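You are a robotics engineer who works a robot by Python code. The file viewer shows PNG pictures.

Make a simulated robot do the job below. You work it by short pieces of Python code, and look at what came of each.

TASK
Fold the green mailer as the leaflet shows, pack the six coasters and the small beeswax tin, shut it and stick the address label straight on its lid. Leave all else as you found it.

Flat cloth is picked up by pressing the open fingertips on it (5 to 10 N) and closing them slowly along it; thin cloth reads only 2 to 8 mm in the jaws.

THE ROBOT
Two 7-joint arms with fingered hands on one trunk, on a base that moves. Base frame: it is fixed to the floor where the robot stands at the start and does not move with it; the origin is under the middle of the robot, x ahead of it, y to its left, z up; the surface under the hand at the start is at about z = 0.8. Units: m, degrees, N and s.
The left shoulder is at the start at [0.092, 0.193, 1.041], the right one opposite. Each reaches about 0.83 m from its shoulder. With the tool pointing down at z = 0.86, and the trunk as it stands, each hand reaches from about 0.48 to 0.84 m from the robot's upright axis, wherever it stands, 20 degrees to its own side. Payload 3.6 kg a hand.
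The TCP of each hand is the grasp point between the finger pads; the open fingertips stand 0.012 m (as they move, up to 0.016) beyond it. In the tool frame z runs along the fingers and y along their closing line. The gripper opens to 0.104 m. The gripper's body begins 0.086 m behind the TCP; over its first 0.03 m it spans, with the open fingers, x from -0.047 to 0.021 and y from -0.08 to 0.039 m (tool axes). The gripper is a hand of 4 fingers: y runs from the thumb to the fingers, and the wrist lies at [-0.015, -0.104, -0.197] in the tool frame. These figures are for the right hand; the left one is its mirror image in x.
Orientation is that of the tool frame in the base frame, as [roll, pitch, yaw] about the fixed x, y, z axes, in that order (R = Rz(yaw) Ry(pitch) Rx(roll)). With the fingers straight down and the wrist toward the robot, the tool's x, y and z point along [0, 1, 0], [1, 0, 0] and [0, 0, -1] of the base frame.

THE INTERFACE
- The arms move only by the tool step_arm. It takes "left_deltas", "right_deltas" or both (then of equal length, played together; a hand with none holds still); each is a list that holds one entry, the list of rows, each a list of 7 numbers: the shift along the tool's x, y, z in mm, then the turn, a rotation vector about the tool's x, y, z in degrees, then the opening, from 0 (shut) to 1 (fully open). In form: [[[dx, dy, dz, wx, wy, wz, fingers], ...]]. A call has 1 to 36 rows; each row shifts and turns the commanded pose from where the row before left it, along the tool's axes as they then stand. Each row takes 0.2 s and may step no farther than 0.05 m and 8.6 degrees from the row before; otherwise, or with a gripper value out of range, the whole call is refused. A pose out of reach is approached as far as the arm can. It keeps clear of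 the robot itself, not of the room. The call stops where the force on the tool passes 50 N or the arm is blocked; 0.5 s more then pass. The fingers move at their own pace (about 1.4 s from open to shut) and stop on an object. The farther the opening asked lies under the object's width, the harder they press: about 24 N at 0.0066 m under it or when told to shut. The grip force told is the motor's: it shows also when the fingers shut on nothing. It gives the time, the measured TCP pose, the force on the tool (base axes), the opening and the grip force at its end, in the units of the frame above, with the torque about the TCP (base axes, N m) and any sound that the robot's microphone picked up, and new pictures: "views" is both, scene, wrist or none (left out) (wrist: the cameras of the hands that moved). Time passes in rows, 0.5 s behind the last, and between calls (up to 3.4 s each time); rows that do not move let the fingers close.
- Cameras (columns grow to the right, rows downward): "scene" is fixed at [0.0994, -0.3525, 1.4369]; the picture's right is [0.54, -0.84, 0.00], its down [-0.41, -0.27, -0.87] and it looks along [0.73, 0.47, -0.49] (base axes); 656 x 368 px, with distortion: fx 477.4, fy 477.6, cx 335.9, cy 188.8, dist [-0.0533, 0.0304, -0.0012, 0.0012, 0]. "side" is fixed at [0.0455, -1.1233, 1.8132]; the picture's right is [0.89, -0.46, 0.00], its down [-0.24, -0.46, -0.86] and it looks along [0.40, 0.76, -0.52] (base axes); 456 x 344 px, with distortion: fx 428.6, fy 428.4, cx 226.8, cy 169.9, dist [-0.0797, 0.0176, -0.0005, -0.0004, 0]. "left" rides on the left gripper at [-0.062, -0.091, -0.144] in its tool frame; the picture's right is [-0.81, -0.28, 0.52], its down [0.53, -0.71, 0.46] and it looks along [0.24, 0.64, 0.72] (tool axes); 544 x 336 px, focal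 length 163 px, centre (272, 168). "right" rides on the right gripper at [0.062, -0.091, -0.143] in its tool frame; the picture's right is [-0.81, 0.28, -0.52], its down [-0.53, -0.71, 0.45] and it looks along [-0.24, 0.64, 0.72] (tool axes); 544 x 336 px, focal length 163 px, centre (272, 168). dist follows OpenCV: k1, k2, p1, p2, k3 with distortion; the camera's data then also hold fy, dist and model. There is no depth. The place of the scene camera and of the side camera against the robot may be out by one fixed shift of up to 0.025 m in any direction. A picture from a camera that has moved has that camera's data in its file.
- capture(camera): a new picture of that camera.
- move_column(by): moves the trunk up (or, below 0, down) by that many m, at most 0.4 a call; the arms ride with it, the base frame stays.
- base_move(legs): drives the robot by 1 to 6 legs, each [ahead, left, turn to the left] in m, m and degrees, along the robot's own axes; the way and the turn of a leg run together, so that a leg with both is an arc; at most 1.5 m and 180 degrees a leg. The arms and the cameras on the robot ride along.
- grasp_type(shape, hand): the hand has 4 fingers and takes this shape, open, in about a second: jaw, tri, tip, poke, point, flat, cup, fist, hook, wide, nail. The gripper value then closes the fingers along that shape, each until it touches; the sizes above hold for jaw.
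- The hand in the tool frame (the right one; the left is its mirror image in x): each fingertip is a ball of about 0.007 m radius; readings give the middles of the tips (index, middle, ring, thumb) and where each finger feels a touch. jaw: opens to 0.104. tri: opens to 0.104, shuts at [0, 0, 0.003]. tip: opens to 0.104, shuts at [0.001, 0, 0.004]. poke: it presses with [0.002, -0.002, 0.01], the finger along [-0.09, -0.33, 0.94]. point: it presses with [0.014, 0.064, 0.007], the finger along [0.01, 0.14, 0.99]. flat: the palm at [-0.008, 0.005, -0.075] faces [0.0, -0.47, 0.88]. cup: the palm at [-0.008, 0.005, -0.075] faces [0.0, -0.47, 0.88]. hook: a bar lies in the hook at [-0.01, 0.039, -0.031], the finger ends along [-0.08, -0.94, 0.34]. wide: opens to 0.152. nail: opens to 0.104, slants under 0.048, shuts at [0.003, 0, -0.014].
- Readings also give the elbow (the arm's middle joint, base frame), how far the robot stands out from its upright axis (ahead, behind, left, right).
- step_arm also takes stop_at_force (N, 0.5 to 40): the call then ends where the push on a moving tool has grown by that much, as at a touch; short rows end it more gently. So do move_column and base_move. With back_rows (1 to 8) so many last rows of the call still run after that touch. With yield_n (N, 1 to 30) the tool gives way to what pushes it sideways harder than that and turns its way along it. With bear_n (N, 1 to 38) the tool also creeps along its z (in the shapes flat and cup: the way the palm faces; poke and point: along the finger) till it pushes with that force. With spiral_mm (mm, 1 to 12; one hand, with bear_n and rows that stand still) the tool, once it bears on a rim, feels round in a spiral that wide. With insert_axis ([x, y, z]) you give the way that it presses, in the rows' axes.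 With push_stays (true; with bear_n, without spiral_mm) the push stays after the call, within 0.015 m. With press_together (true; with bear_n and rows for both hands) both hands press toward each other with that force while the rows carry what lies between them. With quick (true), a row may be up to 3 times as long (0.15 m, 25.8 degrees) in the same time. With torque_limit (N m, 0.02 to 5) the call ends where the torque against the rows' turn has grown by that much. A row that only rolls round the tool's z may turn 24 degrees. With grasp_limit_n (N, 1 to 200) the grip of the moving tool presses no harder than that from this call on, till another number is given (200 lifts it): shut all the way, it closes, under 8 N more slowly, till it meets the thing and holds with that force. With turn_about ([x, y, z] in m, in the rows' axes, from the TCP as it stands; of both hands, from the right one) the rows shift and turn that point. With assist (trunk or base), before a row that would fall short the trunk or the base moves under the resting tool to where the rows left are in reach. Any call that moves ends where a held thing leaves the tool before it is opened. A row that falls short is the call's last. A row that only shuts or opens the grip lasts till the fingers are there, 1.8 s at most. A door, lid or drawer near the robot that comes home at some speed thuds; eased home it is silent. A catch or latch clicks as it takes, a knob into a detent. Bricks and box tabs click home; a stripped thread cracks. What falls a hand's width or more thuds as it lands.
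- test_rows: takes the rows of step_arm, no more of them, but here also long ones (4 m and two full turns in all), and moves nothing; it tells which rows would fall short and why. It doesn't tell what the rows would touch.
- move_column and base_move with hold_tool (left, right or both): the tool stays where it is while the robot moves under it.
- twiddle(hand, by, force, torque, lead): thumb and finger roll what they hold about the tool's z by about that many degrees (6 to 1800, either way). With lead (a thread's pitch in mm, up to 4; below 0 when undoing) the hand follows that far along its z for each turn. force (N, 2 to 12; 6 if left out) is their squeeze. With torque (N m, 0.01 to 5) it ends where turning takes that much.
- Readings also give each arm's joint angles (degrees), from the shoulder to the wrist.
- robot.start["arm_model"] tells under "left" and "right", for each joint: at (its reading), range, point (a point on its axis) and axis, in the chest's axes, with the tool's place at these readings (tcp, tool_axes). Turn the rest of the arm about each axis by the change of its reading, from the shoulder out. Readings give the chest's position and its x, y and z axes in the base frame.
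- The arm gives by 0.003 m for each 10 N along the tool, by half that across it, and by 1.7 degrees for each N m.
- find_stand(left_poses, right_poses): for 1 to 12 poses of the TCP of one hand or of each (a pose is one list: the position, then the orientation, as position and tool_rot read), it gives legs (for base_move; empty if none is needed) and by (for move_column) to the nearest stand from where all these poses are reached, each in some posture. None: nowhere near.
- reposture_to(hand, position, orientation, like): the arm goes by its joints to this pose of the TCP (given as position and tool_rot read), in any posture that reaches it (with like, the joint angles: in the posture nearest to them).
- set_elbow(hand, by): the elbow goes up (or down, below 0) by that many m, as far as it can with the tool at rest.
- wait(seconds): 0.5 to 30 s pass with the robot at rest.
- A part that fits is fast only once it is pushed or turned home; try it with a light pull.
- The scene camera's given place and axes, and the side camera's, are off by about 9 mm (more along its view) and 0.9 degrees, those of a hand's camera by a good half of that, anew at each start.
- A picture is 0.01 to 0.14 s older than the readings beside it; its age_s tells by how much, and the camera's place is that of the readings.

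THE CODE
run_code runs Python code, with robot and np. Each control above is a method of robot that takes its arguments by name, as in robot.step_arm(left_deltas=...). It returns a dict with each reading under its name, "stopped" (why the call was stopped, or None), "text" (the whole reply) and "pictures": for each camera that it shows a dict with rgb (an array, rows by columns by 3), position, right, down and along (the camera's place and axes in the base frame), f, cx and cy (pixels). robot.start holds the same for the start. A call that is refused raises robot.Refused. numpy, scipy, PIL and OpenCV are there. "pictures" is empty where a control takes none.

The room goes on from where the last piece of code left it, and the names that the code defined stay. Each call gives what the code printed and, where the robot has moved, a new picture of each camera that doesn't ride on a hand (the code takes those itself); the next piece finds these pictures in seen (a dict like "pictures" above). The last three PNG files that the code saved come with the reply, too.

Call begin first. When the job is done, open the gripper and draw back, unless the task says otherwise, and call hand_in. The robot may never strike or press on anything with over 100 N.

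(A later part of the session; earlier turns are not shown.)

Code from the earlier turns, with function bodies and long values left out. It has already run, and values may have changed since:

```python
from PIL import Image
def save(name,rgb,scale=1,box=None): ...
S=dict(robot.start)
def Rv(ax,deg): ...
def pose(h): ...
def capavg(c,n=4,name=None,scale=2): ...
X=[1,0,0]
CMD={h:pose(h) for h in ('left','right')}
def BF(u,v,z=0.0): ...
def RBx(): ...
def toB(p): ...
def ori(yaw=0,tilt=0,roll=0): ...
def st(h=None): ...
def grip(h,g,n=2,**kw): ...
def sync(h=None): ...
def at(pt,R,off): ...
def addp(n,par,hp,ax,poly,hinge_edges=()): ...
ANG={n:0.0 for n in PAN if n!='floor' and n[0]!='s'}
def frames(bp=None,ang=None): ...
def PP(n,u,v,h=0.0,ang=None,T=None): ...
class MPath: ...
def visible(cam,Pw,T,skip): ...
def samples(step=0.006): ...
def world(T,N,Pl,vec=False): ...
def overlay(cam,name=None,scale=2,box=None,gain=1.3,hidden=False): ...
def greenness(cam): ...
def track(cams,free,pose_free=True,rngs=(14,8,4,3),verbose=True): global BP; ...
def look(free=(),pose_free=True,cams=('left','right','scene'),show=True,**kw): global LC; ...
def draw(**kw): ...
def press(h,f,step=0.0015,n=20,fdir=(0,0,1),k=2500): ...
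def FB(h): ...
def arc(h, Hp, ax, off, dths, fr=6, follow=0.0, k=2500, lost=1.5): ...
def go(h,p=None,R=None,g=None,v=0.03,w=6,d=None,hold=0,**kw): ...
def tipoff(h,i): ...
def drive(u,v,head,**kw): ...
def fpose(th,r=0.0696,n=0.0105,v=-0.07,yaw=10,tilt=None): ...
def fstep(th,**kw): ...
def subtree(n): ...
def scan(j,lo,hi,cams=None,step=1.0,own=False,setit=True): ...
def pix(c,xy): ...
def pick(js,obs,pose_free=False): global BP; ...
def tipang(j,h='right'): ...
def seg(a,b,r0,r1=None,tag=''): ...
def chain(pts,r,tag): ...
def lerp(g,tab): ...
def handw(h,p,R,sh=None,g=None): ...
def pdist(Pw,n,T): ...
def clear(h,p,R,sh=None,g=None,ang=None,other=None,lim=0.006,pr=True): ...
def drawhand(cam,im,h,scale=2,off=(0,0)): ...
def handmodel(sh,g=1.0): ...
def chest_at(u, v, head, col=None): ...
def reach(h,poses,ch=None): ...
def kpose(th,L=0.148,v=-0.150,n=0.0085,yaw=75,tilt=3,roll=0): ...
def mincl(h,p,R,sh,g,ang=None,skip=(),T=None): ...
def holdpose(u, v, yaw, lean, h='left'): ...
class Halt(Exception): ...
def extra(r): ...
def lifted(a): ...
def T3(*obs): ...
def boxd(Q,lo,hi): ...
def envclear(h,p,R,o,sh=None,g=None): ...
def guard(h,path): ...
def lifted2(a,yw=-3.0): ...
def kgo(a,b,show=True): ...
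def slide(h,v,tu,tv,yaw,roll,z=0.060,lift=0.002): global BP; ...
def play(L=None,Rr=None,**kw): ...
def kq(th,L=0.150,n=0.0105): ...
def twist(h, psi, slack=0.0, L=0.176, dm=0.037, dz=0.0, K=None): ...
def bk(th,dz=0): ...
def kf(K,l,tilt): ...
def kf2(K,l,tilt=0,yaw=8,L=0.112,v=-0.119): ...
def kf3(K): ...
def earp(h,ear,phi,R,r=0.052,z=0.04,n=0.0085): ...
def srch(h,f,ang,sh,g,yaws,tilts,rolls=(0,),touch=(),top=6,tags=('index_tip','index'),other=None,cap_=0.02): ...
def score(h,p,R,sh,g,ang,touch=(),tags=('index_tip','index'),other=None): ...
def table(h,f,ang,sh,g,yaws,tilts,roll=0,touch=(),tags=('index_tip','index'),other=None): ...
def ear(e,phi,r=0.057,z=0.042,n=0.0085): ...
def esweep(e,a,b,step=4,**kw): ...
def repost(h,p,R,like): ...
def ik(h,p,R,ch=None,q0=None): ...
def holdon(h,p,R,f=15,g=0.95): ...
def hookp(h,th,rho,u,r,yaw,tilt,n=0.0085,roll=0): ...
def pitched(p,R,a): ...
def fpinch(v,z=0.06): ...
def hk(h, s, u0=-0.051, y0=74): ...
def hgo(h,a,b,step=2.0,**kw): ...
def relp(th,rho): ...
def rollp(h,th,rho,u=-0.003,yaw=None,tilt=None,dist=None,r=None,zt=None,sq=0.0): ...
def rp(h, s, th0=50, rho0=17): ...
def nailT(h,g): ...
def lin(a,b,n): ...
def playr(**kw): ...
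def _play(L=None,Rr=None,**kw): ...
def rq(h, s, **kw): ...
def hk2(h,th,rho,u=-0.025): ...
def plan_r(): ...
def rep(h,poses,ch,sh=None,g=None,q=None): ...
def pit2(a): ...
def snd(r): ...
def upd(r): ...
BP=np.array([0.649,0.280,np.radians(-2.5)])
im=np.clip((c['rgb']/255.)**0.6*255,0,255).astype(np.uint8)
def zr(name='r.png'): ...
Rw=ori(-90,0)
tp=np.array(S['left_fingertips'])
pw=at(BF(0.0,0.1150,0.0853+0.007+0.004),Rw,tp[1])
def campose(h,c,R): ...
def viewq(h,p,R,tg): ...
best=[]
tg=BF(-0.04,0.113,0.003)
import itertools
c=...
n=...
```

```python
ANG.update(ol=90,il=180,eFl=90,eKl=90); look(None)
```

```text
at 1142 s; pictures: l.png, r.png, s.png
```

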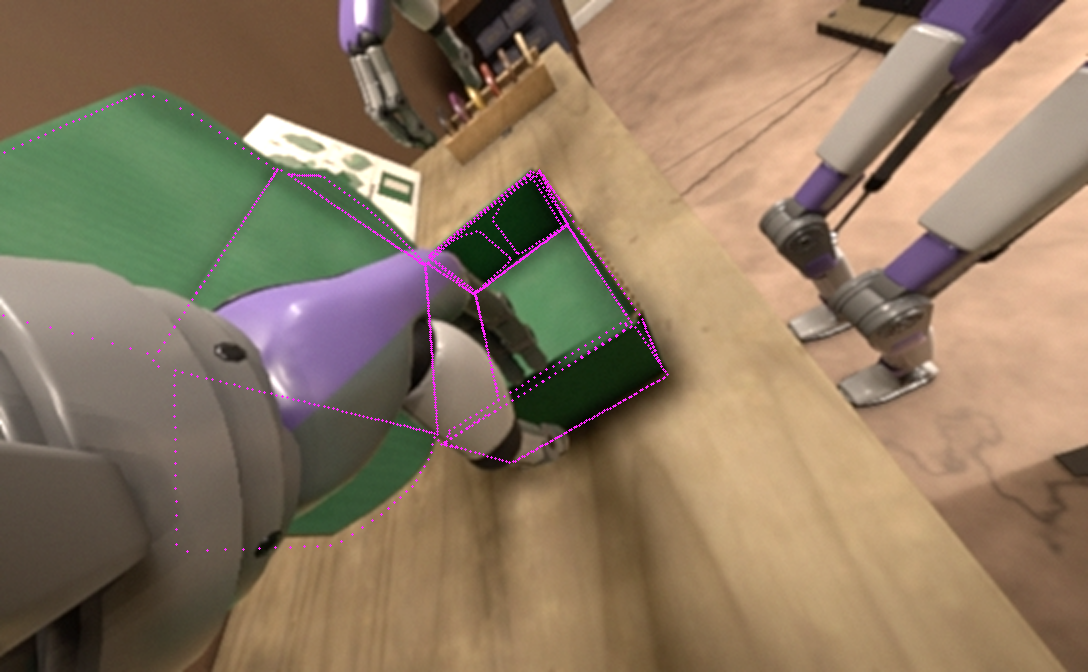

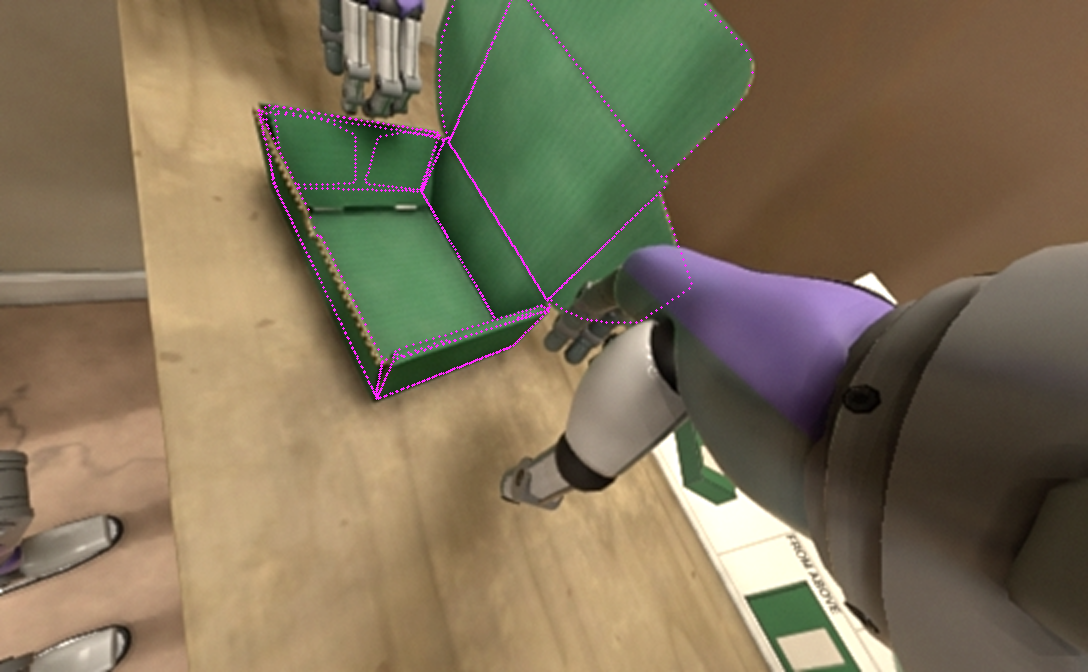

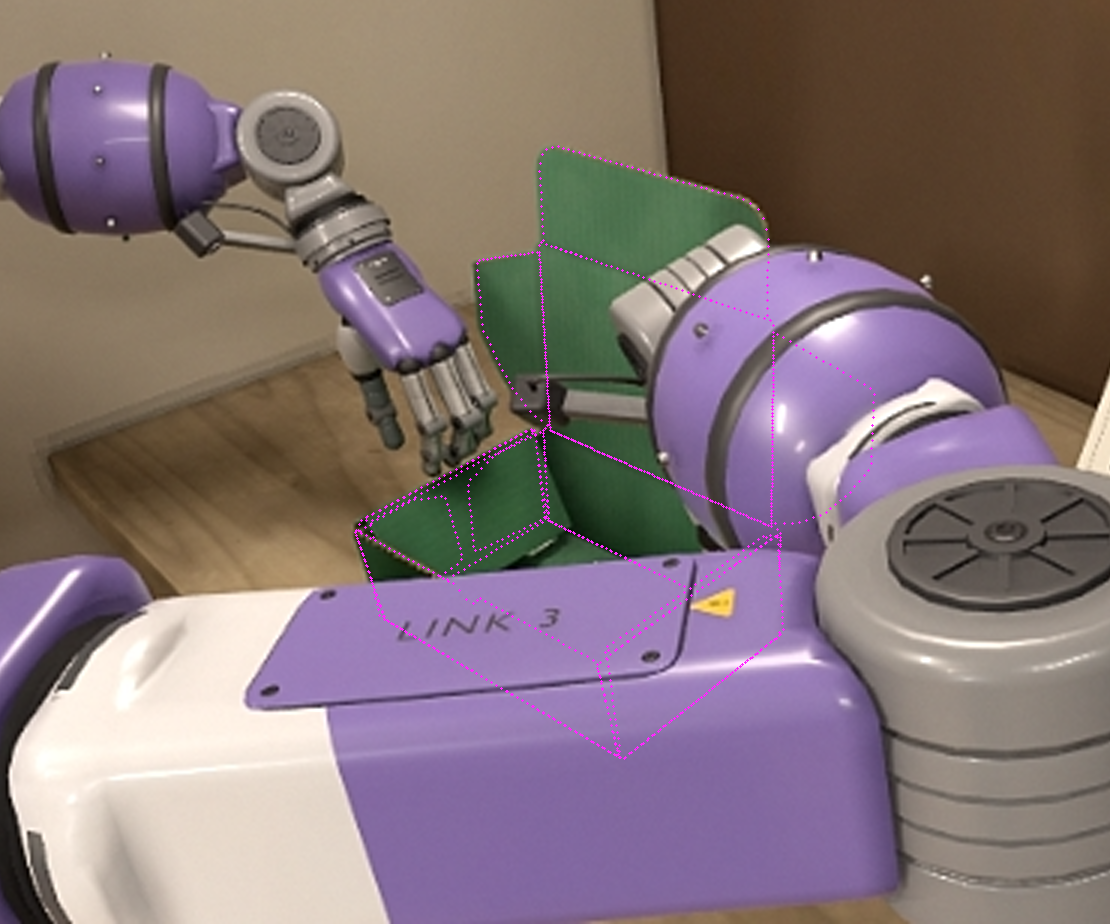

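```python
def tipz(h,k=0,n=3):
    o=[]
    for i in range(n):
        go(h,hold=1); p,R=pose(h); o.append(toB(p+R@np.array(S[h+'_fingertips'][k])))
    return np.mean(o,0)
ANG['il']=155
pF,RF=BF(-0.004,-0.045,0.0135),ori(14,0)
go('right',BF(-0.03,-0.10,0.14),RF,g=0.7,v=0.02); go('right',pF+[0,0,0.11],RF,v=0.02); go('right',pF+[0,0,0.012],RF,v=0.015); go('right',pF+[0,0,0.002],RF,v=0.003,hold=2); press('right',15)
zr('r0.png')
pw=at(BF(0.0,0.1140,0.0853+0.007+0.007),Rw,tp[1])
go('left',pw,Rw,v=0.008,hold=2)
for i in range(14):
    go('left',d=[0,0,-0.002],v=0.002,hold=3); p,R=pose('left'); t=S.get('left_touch') or [None]
    print((FB('left')@RBx()).round(1),'tip',toB(p+R@np.array([-0.006,0.0255,0.004])),'touch',[toB(p+R@np.array(x)).tolist() for x in t if x])
    if FB('left')[2]>33: break
zr()
```

```text
R B [-0.0033 -0.044   0.0142] err mm [0.7 1.  6.7] deg 0.7 F_B [-2.6 -2.  13.6] w 0.0721 gf 0.2 touch [None, [-0.0084, 0.0421, 0.0123], None, [0.0034, -0.0502, 0.0106]]
[-0.2 -0.1  0.2] tip [-0.0169  0.1148  0.0964] touch []
[-0.  -0.3  0.1] tip [-0.0152  0.1135  0.0946] touch []
[ 0.1 -0.   3.3] tip [-0.0165  0.113   0.0934] touch [[-0.0030539166737117516, 0.11460575322344568, 0.08645066380058142]]
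[-0.6 -0.2  6. ] tip [-0.0162  0.1129  0.093 ] touch [[-0.018193372267570337, 0.11242974817544556, 0.08435327214356392], [-0.0030875321062431593, 0.11508395058662017, 0.08538710123047799]]
[ 0.2 -0.2  8.4] tip [-0.0161  0.114   0.0929] touch [[-0.017163089165703194, 0.11392859000744865, 0.0859289869691574], [-0.0026661900026501966, 0.11510814759374534, 0.08672180381867767]]
[-1.4  0.2 11.4] tip [-0.016   0.1124  0.0923] touch [[-0.016105725687682853, 0.11190034629459623, 0.08548543064519609], [-0.002899702520621689, 0.11323355722795388, 0.08573742413364238]]
[-1.1 -0.5 14.3] tip [-0.0158  0.1118  0.0926] touch [[-0.015961563268789464, 0.1124826000388244, 0.08572496668953422], [-0.002658758780512265, 0.11410212529375524, 0.08663739788985114]]
[-1.8 -0.3 17.9] tip [-0.016   0.1115  0.0926] touch [[-0.015987080745444988, 0.11202421040447419, 0.08560438528427727], [-0.0029744377998777286, 0.11425376363246384, 0.08561908136329943]]
[-1.4 -0.1 21.7] tip [-0.0167  0.1092  0.0919] touch [[-0.0036005290050375926, 0.11289316608875294, 0.08500412516140776]]
[-2.9  0.3 24.2] tip [-0.0166  0.1094  0.0915] touch [[-0.016518810931901457, 0.11122988629140124, 0.08468439733232802], [-0.003120183099736932, 0.11208773935496484, 0.08507280476851031]]
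[-3.8  0.5 28.4] tip [-0.0167  0.1097  0.0919] touch [[-0.016650052896832575, 0.10916819955032642, 0.08552246786489903], [-0.003620615049708254, 0.11298940643111395, 0.08460479288858902]]
[-4.1  2.4 31.4] tip [-0.0169  0.1093  0.0915] touch [[-0.017687303826059406, 0.10987023106382889, 0.08480683934737143], [-0.003566887740148429, 0.11219913309533013, 0.08430677446316537]]
[-4.6  3.1 35.6] tip [-0.0162  0.1107  0.0904] touch [[-0.015292087049847816, 0.11288904067649341, 0.08439077561460417], [-0.002362855763629402, 0.11388694675086716, 0.08285807805337542]]
at 1168 s; pictures: scene, side, r0.png, r.png
```

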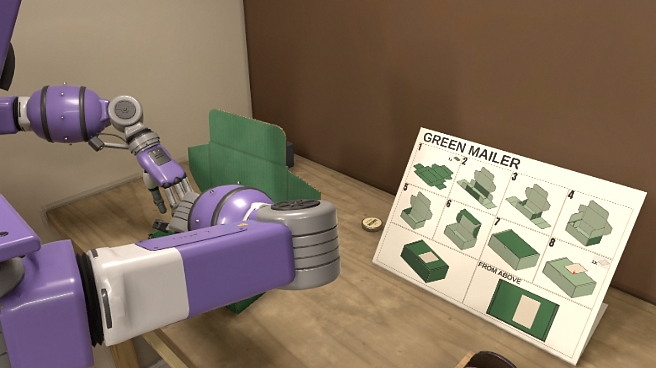

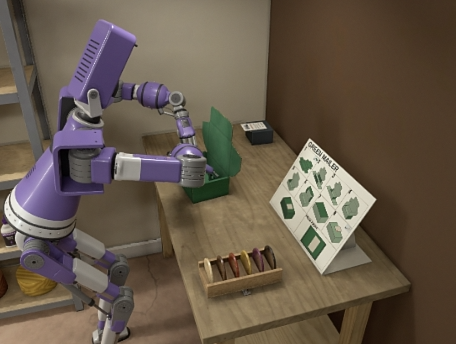

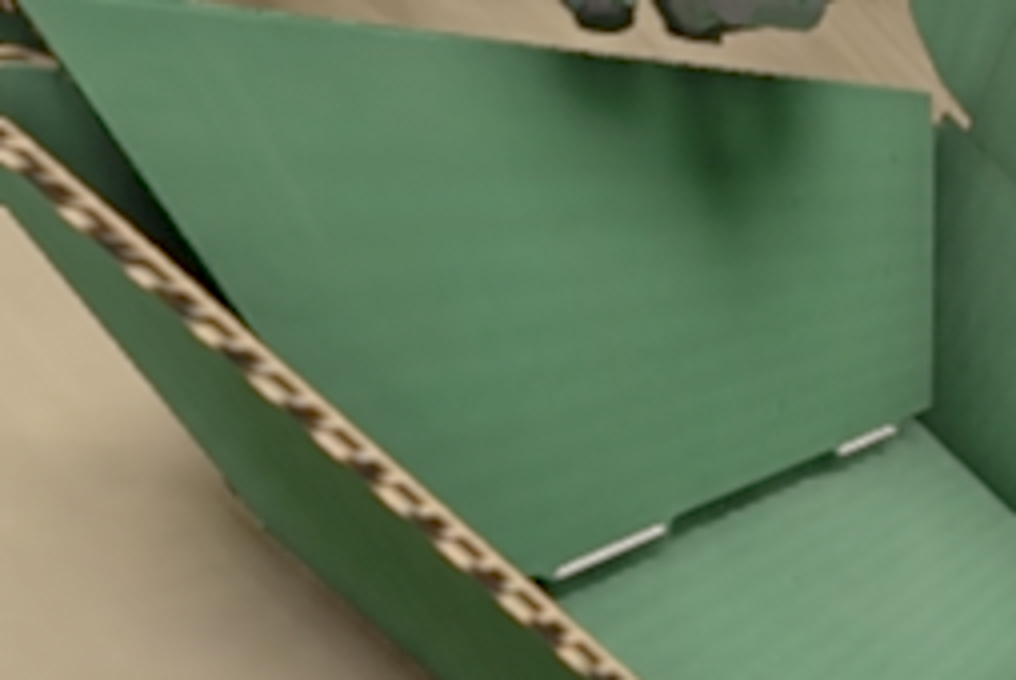

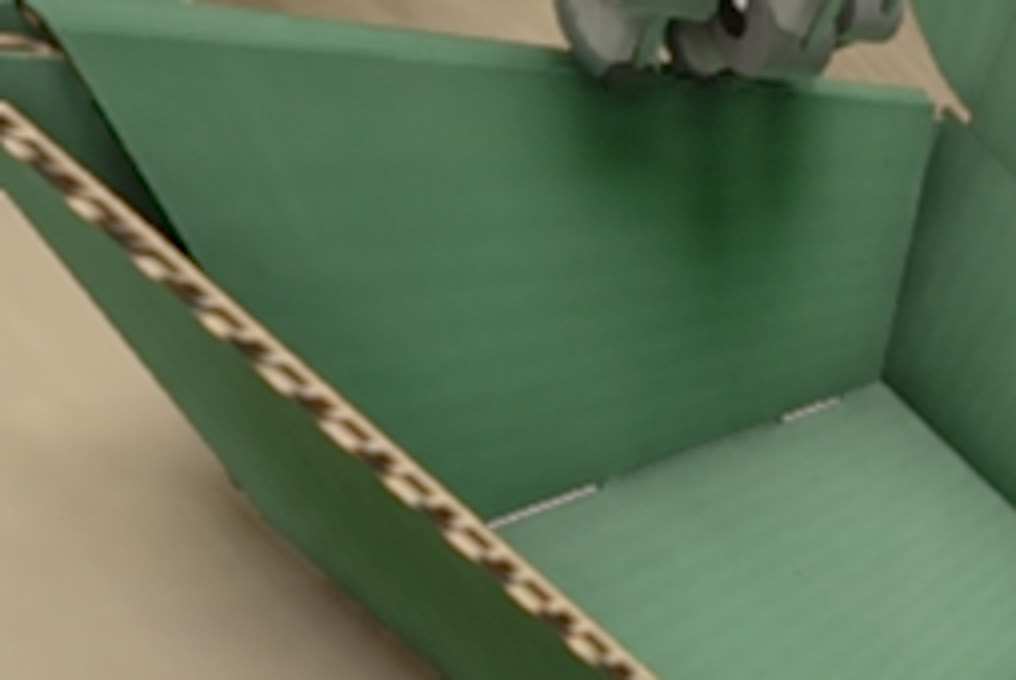

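```python
go('left',d=[0,0,0.028],v=0.003,hold=2); st(); zr('r0.png')
if FB('right')[2]<9 if 'right_mean force' in S else True: sync(); press('right',15)
(p,R,g),_,_=rq('left',140,r=0.062,zt=0.028); p=p+RBx()@np.array([0,0.004,0]); g+=0.08
go('left',d=[0,0,0.01]); go('left',p+[0,0,0.085],R,g=g,v=0.015); go('left',p,R,v=0.012,hold=1); st('left')
def rl(s): return rq('left',s,r=0.060,zt=np.interp(s,[140,180],[0.028,0.024]))[0]
for a,b in [(140,160),(160,168),(168,174),(174,180)]:
    pa=[rl(s) for s in lin(a,b,6)]; playr(L=pa+[pa[-1]]*3); print(b); st('left')
grip('left',0,3); st(); zr()
```

```text
L B [-0.0105  0.1398  0.1055] err mm [0.1 0.7 0.8] deg 0.1 F_B [-0.1 -0.   0.1] w 0.0368 gf 0.1 touch None
  R B [-0.0033 -0.0445  0.0143] err mm [0.7 0.5 6.8] deg 0.5 F_B [-0.7 -0.7 13.3] w 0.0733 gf 0.0 touch [None, [-0.0088, 0.0434, 0.0124], None, [0.0047, -0.0488, 0.0111]]
  L B [-0.014   0.1048  0.0388] err mm [ 0.   1.3 -1. ] deg 0.4 F_B [-0.2 -0.3 -0.3] w 0.0557 gf 0.1 touch None
   TXT ['stopped in row 9 (left hand): the held thing left the tool; the commanded pose is now the measured one']
  STOPPED: stopped in row 9 (left hand): the held thing left the tool; the commanded pose is now the measured one
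160
  L B [-0.0139  0.1079  0.0324] err mm [ 0.1  0.2 -0.3] deg 0.2 F_B [-0.1 -0.1 -0.1] w 0.0301 gf 0.1 touch None
   TXT ['stopped in row 9 (left hand): the held thing left the tool; the commanded pose is now the measured one']
  STOPPED: stopped in row 9 (left hand): the held thing left the tool; the commanded pose is now the measured one
168
  L B [-0.0143  0.1113  0.0295] err mm [-0.3 -0.  -0.9] deg 0.1 F_B [ 0.2 -0.2  0.1] w 0.0202 gf 0.1 touch None
   TXT ['stopped in row 9 (left hand): the held thing left the tool; the commanded pose is now the measured one']
  STOPPED: stopped in row 9 (left hand): the held thing left the tool; the commanded pose is now the measured one
174
  L B [-0.0142  0.1152  0.0286] err mm [-0.2  1.  -0.4] deg 0.2 F_B [-0.2  0.1 -0.3] w 0.0158 gf 0.0 touch None
180
  L B [-0.0144  0.1171  0.0268] err mm [-0.4 -0.1 -1.1] deg 0.2 F_B [-0.3 -0.1  0.3] w 0.0106 gf 8.6 touch [[-0.006, 0.0062, 0.0029], [0.0114, 0.006, 0.0033], [0.0261, 0.0043, 0.0012], [-0.0001, -0.0041, 0.0016]]
  L B [-0.0144  0.117   0.0268] err mm [-0.4 -0.2 -1.1] deg 0.2 F_B [-0.1  0.2  0.2] w 0.0066 gf 24.2 touch [[-0.0059, 0.006, 0.0036], [0.0102, 0.0059, 0.004], [0.0282, 0.0049, -0.0001], [0.0004, -0.0025, 0.0018]]
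  R B [-0.0022 -0.0433  0.0142] err mm [-0.   0.1 -1.1] deg 0.1 F_B [-0.1 -0.2  0.1] w 0.075 gf 0.0 touch None
at 1188 s; pictures: scene, side, r0.png, r.png
```

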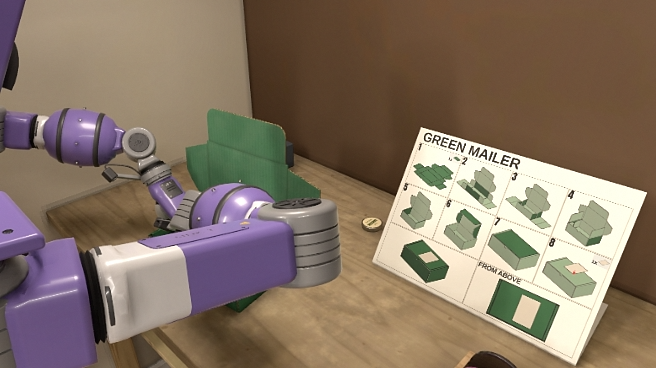

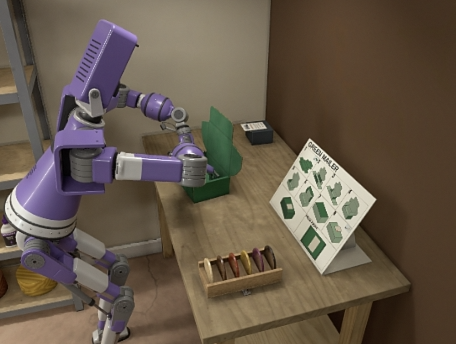

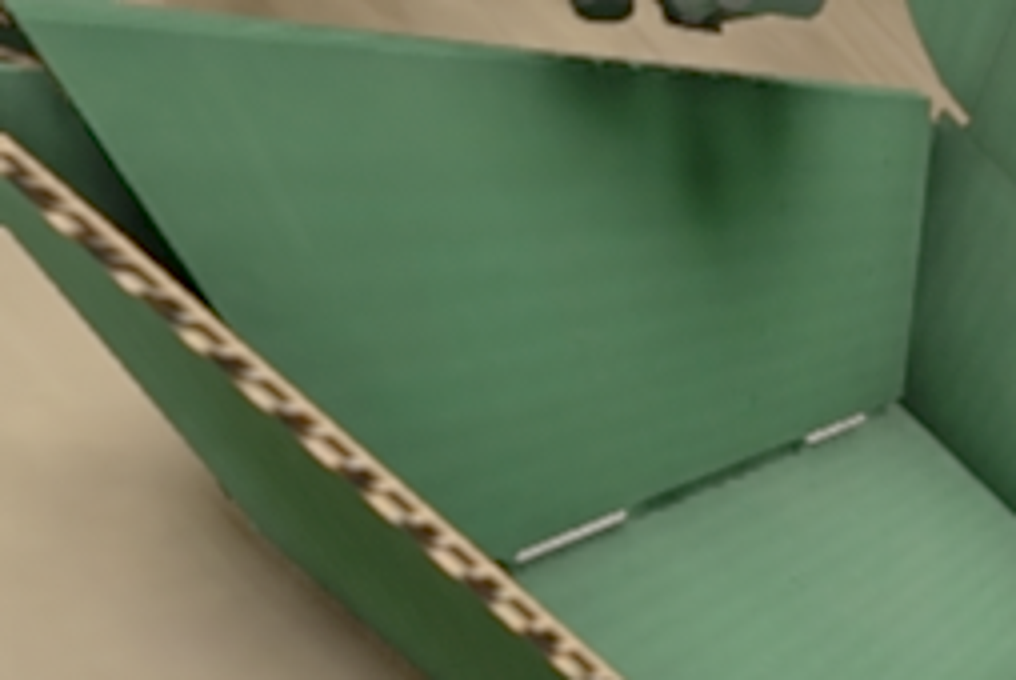

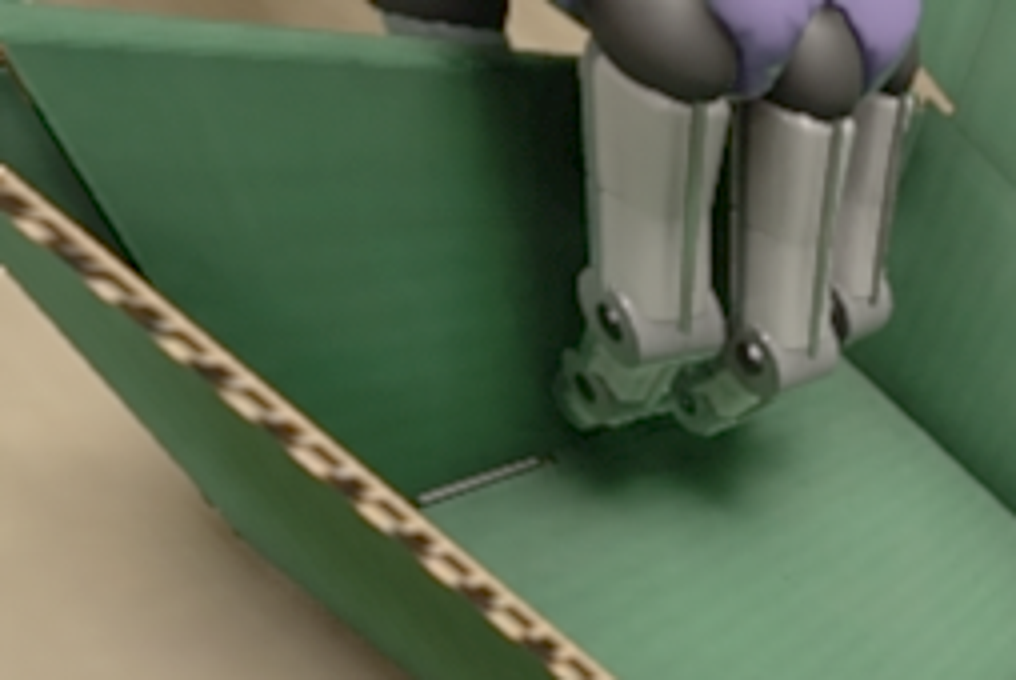

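```python
def zt(name,box=(95,100,155,135),cam='right',n=8):
    c=capavg(cam,n); im=np.clip((c['rgb']/255.)**0.5*300,0,255).astype(np.uint8)
    I=Image.fromarray(im).crop(box); I=I.resize((I.width*16,I.height*16),Image.LANCZOS); I.save(name); return c
press('right',12)
zt('z1.png')
grip('left',0.105,3); st('left'); zt('z2.png')
```

```text
R B [-0.0021 -0.0423  0.014 ] err mm [0.1 1.1 5.1] deg 0.3 F_B [-1.3 -1.  12.4] w 0.0711 gf 0.1 touch [None, [-0.0098, 0.0422, 0.0116], None, [0.0041, -0.0498, 0.0111]]
  L B [-0.0157  0.1173  0.0263] err mm [-1.7  0.2 -1.6] deg 0.1 F_B [ 0.7 -0.4  0.4] w 0.0094 gf 0.0 touch None
at 1194 s; pictures: scene, side, z1.png, z2.png
```

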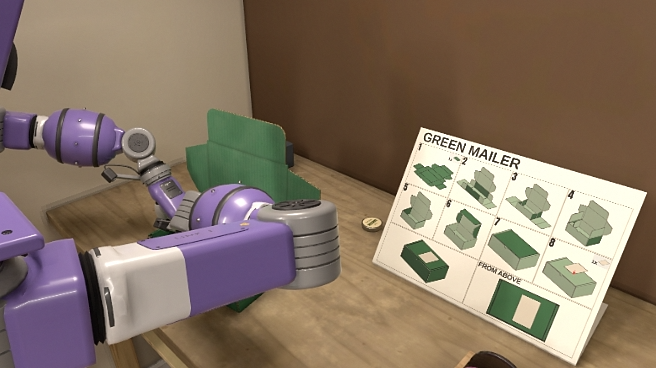

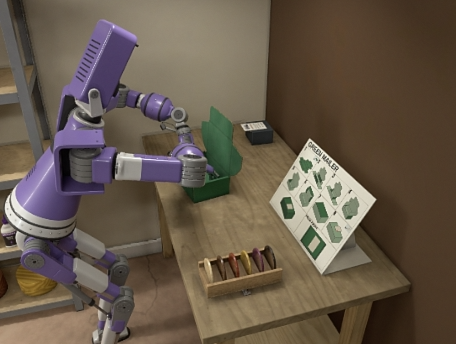

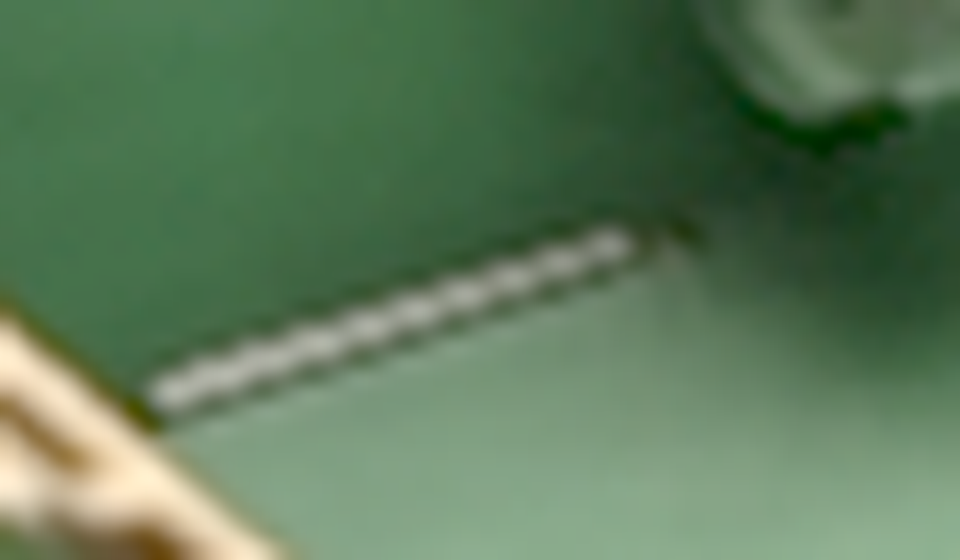

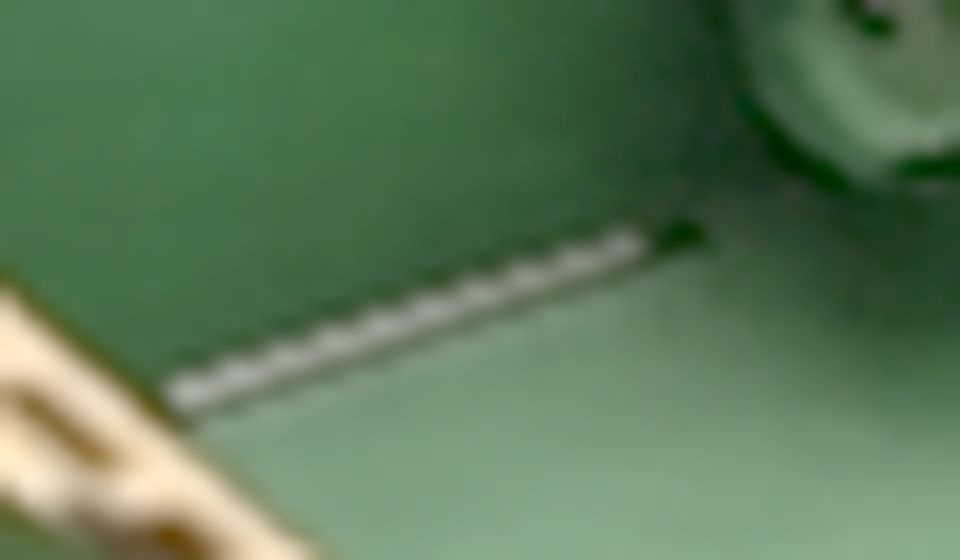

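```python
grip('left',0.0,3,grasp_limit_n=14); st('left')
p0,R0=CMD['left']; tb=p0+R0@np.array([0,-0.010,0.002])
for a in [4,8]:
    R=Rv(RBx()@X,a)@R0; go('left',at(tb,R,[0,-0.010,0.002])+[0,0,-0.0005*a],R,w=1.5,hold=3); st('left')
zt('z1.png')
grip('left',0.2,3,grasp_limit_n=200); go('left',p0,R0); grip('left',0.35,2); go('left',d=[0,0,0.085],v=0.012); st()
zt('z2.png'); zr()
```

```text
L B [-0.0158  0.116   0.0282] err mm [-1.8 -1.1  0.3] deg 0.2 F_B [ 0.4 -3.   0.2] w 0.0023 gf 13.8 touch [[-0.0063, 0.0049, 0.0049], [0.0106, 0.0053, 0.0056], [0.0272, 0.0036, -0.0001], [-0.0001, -0.0046, 0.0027]]
  L B [-0.014   0.1166  0.0274] err mm [ 0.  -0.5  2.2] deg 0.1 F_B [-0.8 -3.1  4.9] w 0.0023 gf 14.4 touch [[-0.0062, 0.005, 0.0046], [0.0116, 0.0042, 0.005], [0.0274, 0.0043, -0.0003], [-0.0002, -0.0049, 0.0037]]
  L B [-0.0142  0.115   0.0269] err mm [-0.2 -2.   4.4] deg 0.7 F_B [-1.9 -3.9  8.5] w 0.0016 gf 13.9 touch [[-0.0048, 0.004, 0.0049], [0.0123, 0.004, 0.0051], [0.0283, 0.0033, 0.0003], [-0.0001, -0.0046, 0.0022]]
  L B [-0.015   0.1189  0.1136] err mm [-1.   1.7  0.7] deg 0.0 F_B [-0.7  0.2 -0.1] w 0.035 gf 0.0 touch None
  R B [-0.0025 -0.0419  0.0143] err mm [-0.3  1.5  5.4] deg 0.4 F_B [-0.8 -0.3 12.7] w 0.0708 gf 0.0 touch [None, [-0.0091, 0.0435, 0.0124], None, [0.0043, -0.0493, 0.0108]]
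at 1205 s; pictures: scene, side, z1.png, z2.png, r.png
```

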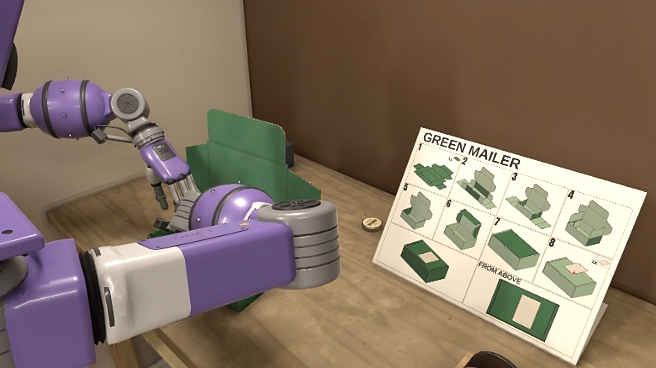

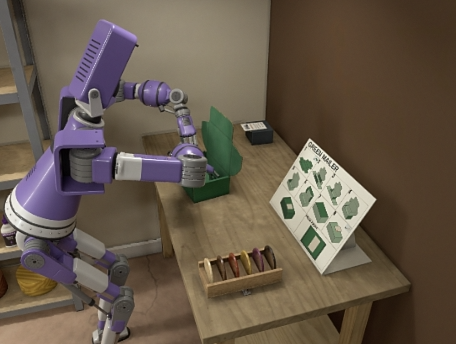

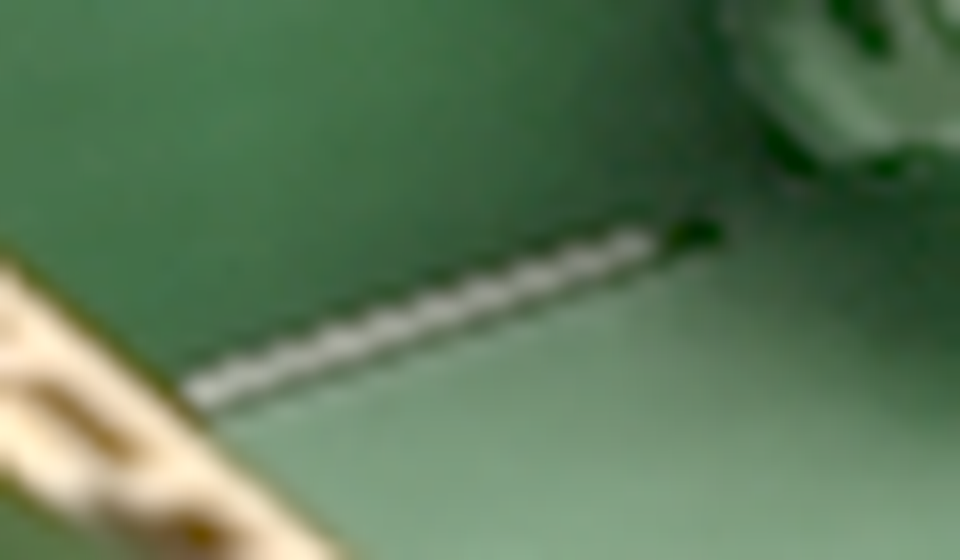

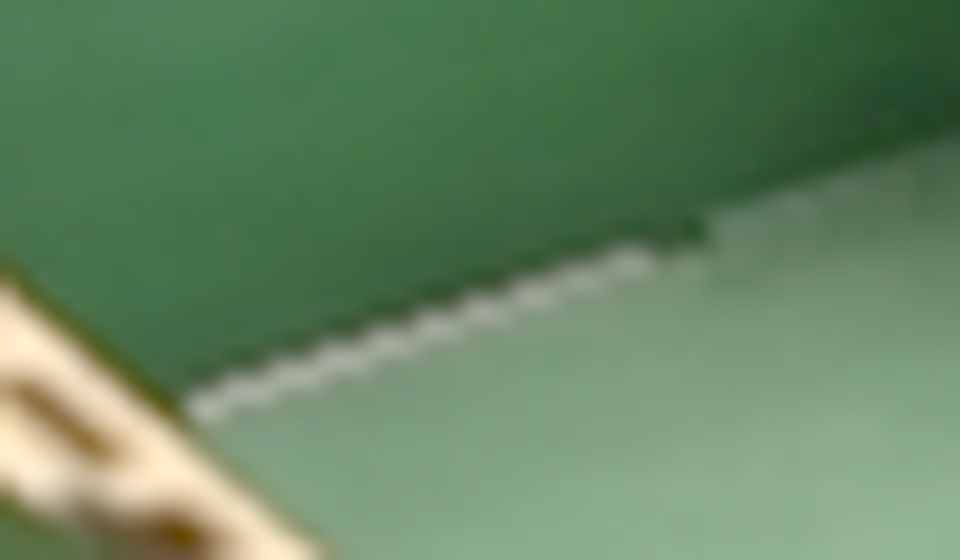

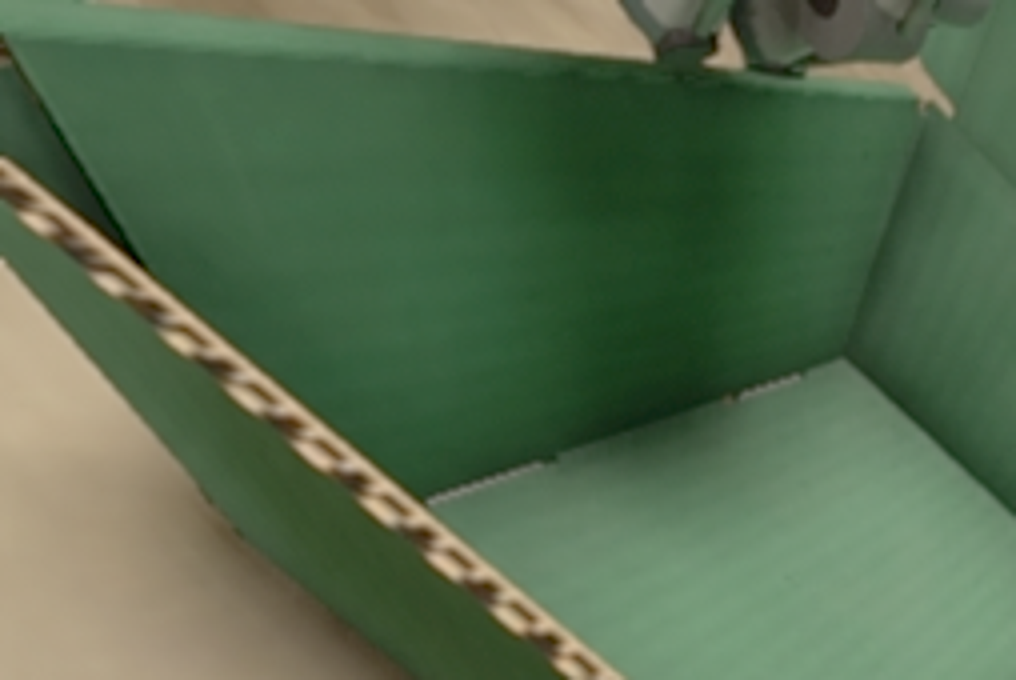

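```python
tp=np.array([[-0.006,0.0255,0.004],[0.0106,0.0253,0.0037]])
pw=at(BF(0.0,0.1118,0.0853+0.007+0.005),Rw,tp[1])
go('left',pw,Rw,v=0.008,hold=2)
for i in range(14):
    go('left',d=[0,0,-0.002],v=0.002,hold=3); p,R=pose('left'); t=S.get('left_touch') or [None]
    print((FB('left')@RBx()).round(1),'tip',toB(p+R@tp[0]),'touch',[toB(p+R@np.array(x)).round(4).tolist() for x in t if x])
    if FB('left')[2]>32: break
zt('z1.png'); zr()
```

```text
[ 0.2 -0.4  0.1] tip [-0.0178  0.1135  0.0941] touch []
[-0.1 -0.1  0.3] tip [-0.0174  0.113   0.0931] touch []
[-0.4 -0.7  3.4] tip [-0.0177  0.1118  0.0912] touch [[-0.0171, 0.1132, 0.0854], [-0.0015, 0.1139, 0.0851]]
[-0.7 -1.4  6.4] tip [-0.0172  0.1115  0.091 ] touch [[-0.0011, 0.1136, 0.0843]]
   TXT ['heard: click, click']
  extra: {'heard': 'click, click'}
[-0.7 -0.9  8.7] tip [-0.0169  0.111   0.0906] touch [[-0.0018, 0.1143, 0.0841]]
[-2.2 -0.7 12.8] tip [-0.018   0.1104  0.0907] touch [[-0.0184, 0.1134, 0.0848], [-0.0031, 0.1136, 0.0835]]
[-1.7 -0.8 15.2] tip [-0.0179  0.1113  0.0915] touch [[-0.0182, 0.1144, 0.0861], [-0.0029, 0.1137, 0.0843]]
[-2.7 -0.7 19. ] tip [-0.0173  0.1115  0.0902] touch [[-0.0184, 0.1134, 0.0837], [-0.002, 0.1127, 0.0832]]
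[-3.6  0.3 21.4] tip [-0.0184  0.1115  0.0894] touch [[-0.0181, 0.1132, 0.0829], [-0.003, 0.1135, 0.0822]]
[ 0.1 -5.2  2.7] tip [-0.0168  0.1098  0.0771] touch [[-0.0173, 0.113, 0.0769], [0.0009, 0.1138, 0.0767], [0.0162, 0.1141, 0.0806]]
[ 0.  -7.5  2.9] tip [-0.0182  0.1089  0.0774] touch [[-0.0177, 0.1142, 0.0766], [-0.0015, 0.1142, 0.0774], [0.0145, 0.1138, 0.0815]]
[ 0.3 -8.9  3.8] tip [-0.0159  0.1088  0.0763] touch [[-0.0149, 0.1143, 0.0763], [0.0019, 0.1139, 0.0756], [0.0177, 0.1143, 0.0808]]
[ 0.5 -8.3  4.4] tip [-0.0174  0.1081  0.0739] touch [[-0.017, 0.1136, 0.0733], [-0.0018, 0.1139, 0.0747]]
[-0.4 -5.7  2.8] tip [-0.0169  0.1097  0.0687] touch [[-0.0176, 0.1157, 0.0687], [0.0002, 0.1149, 0.0684]]
at 1222 s; pictures: scene, side, z1.png, r.png
```

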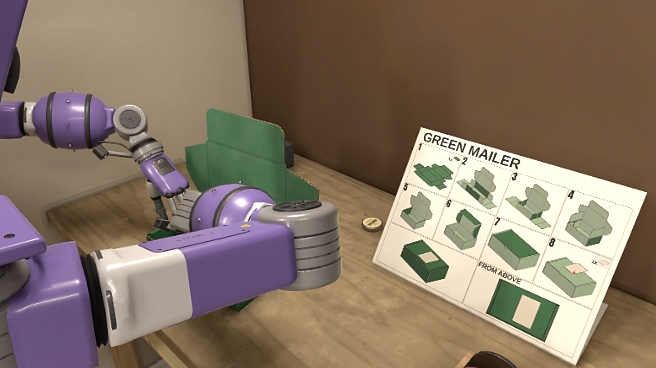

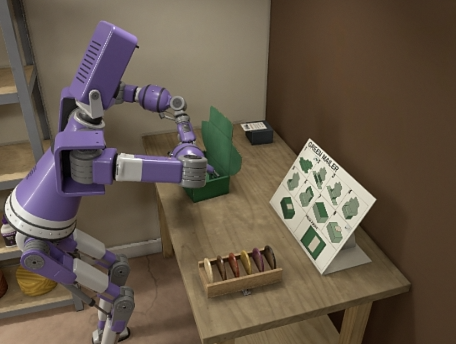

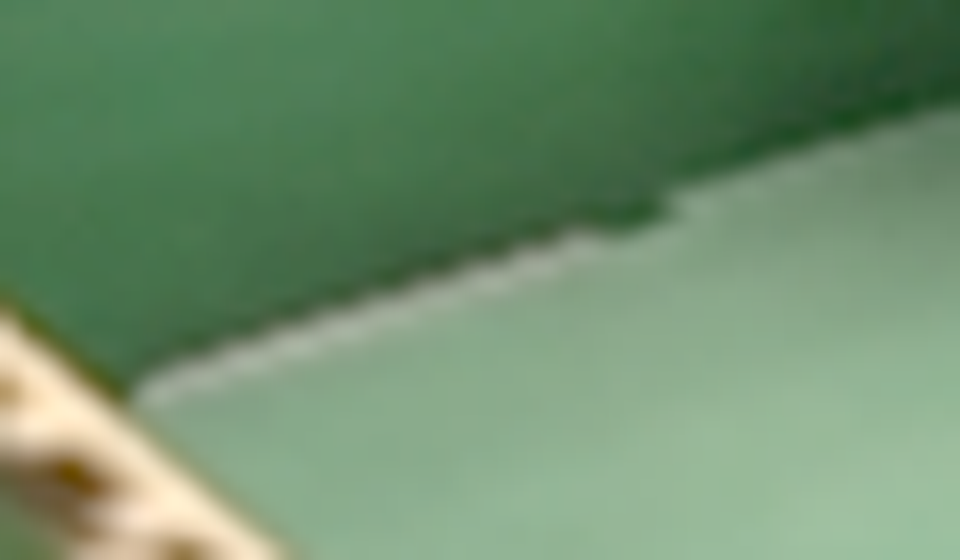

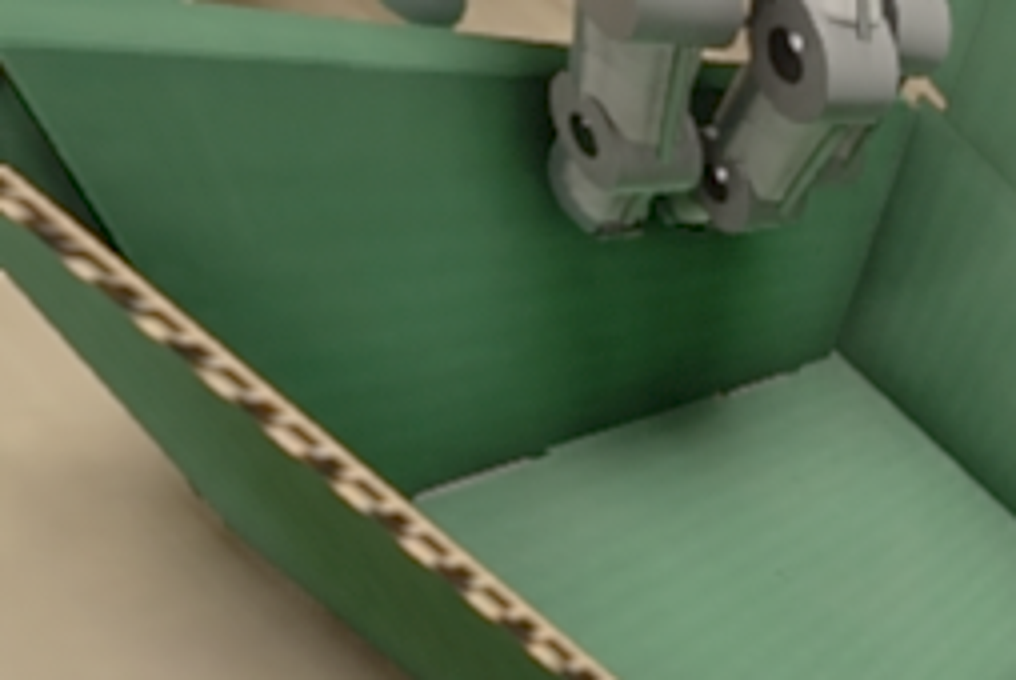

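```python
go('left',d=RBx()@np.array([0,-0.006,0]),v=0.002,hold=2); st('left'); go('left',d=[0,0,0.06],v=0.012); zt('z1.png')
sync(); go('right',d=[0,0,0.02],v=0.005); go('right',d=[0,0,0.10],v=0.02)
go('right',BF(-0.02,-0.15,0.15),ori(70,0),g=0.35,v=0.025)
go('left',BF(-0.04,0.14,0.16),ori(-35,0),g=0.7,v=0.02)
BP=BP+[0,0,np.radians(1.5)]; look(['K','lid'],True)
```

```text
L B [-0.0103  0.1326  0.0734] err mm [0.3 1.5 0.4] deg 0.2 F_B [-0.2 -0.6  0.2] w 0.0355 gf 0.0 touch None
BP [0.6499 0.2844] yaw -1.66 sd [0.3 0.2 0.1] {'K': '85.9~0.5', 'lid': '-0.7~0.7'} n [288, 304, 180] med 0.62
at 1233 s; pictures: scene, side, l.png, r.png, s.png
```

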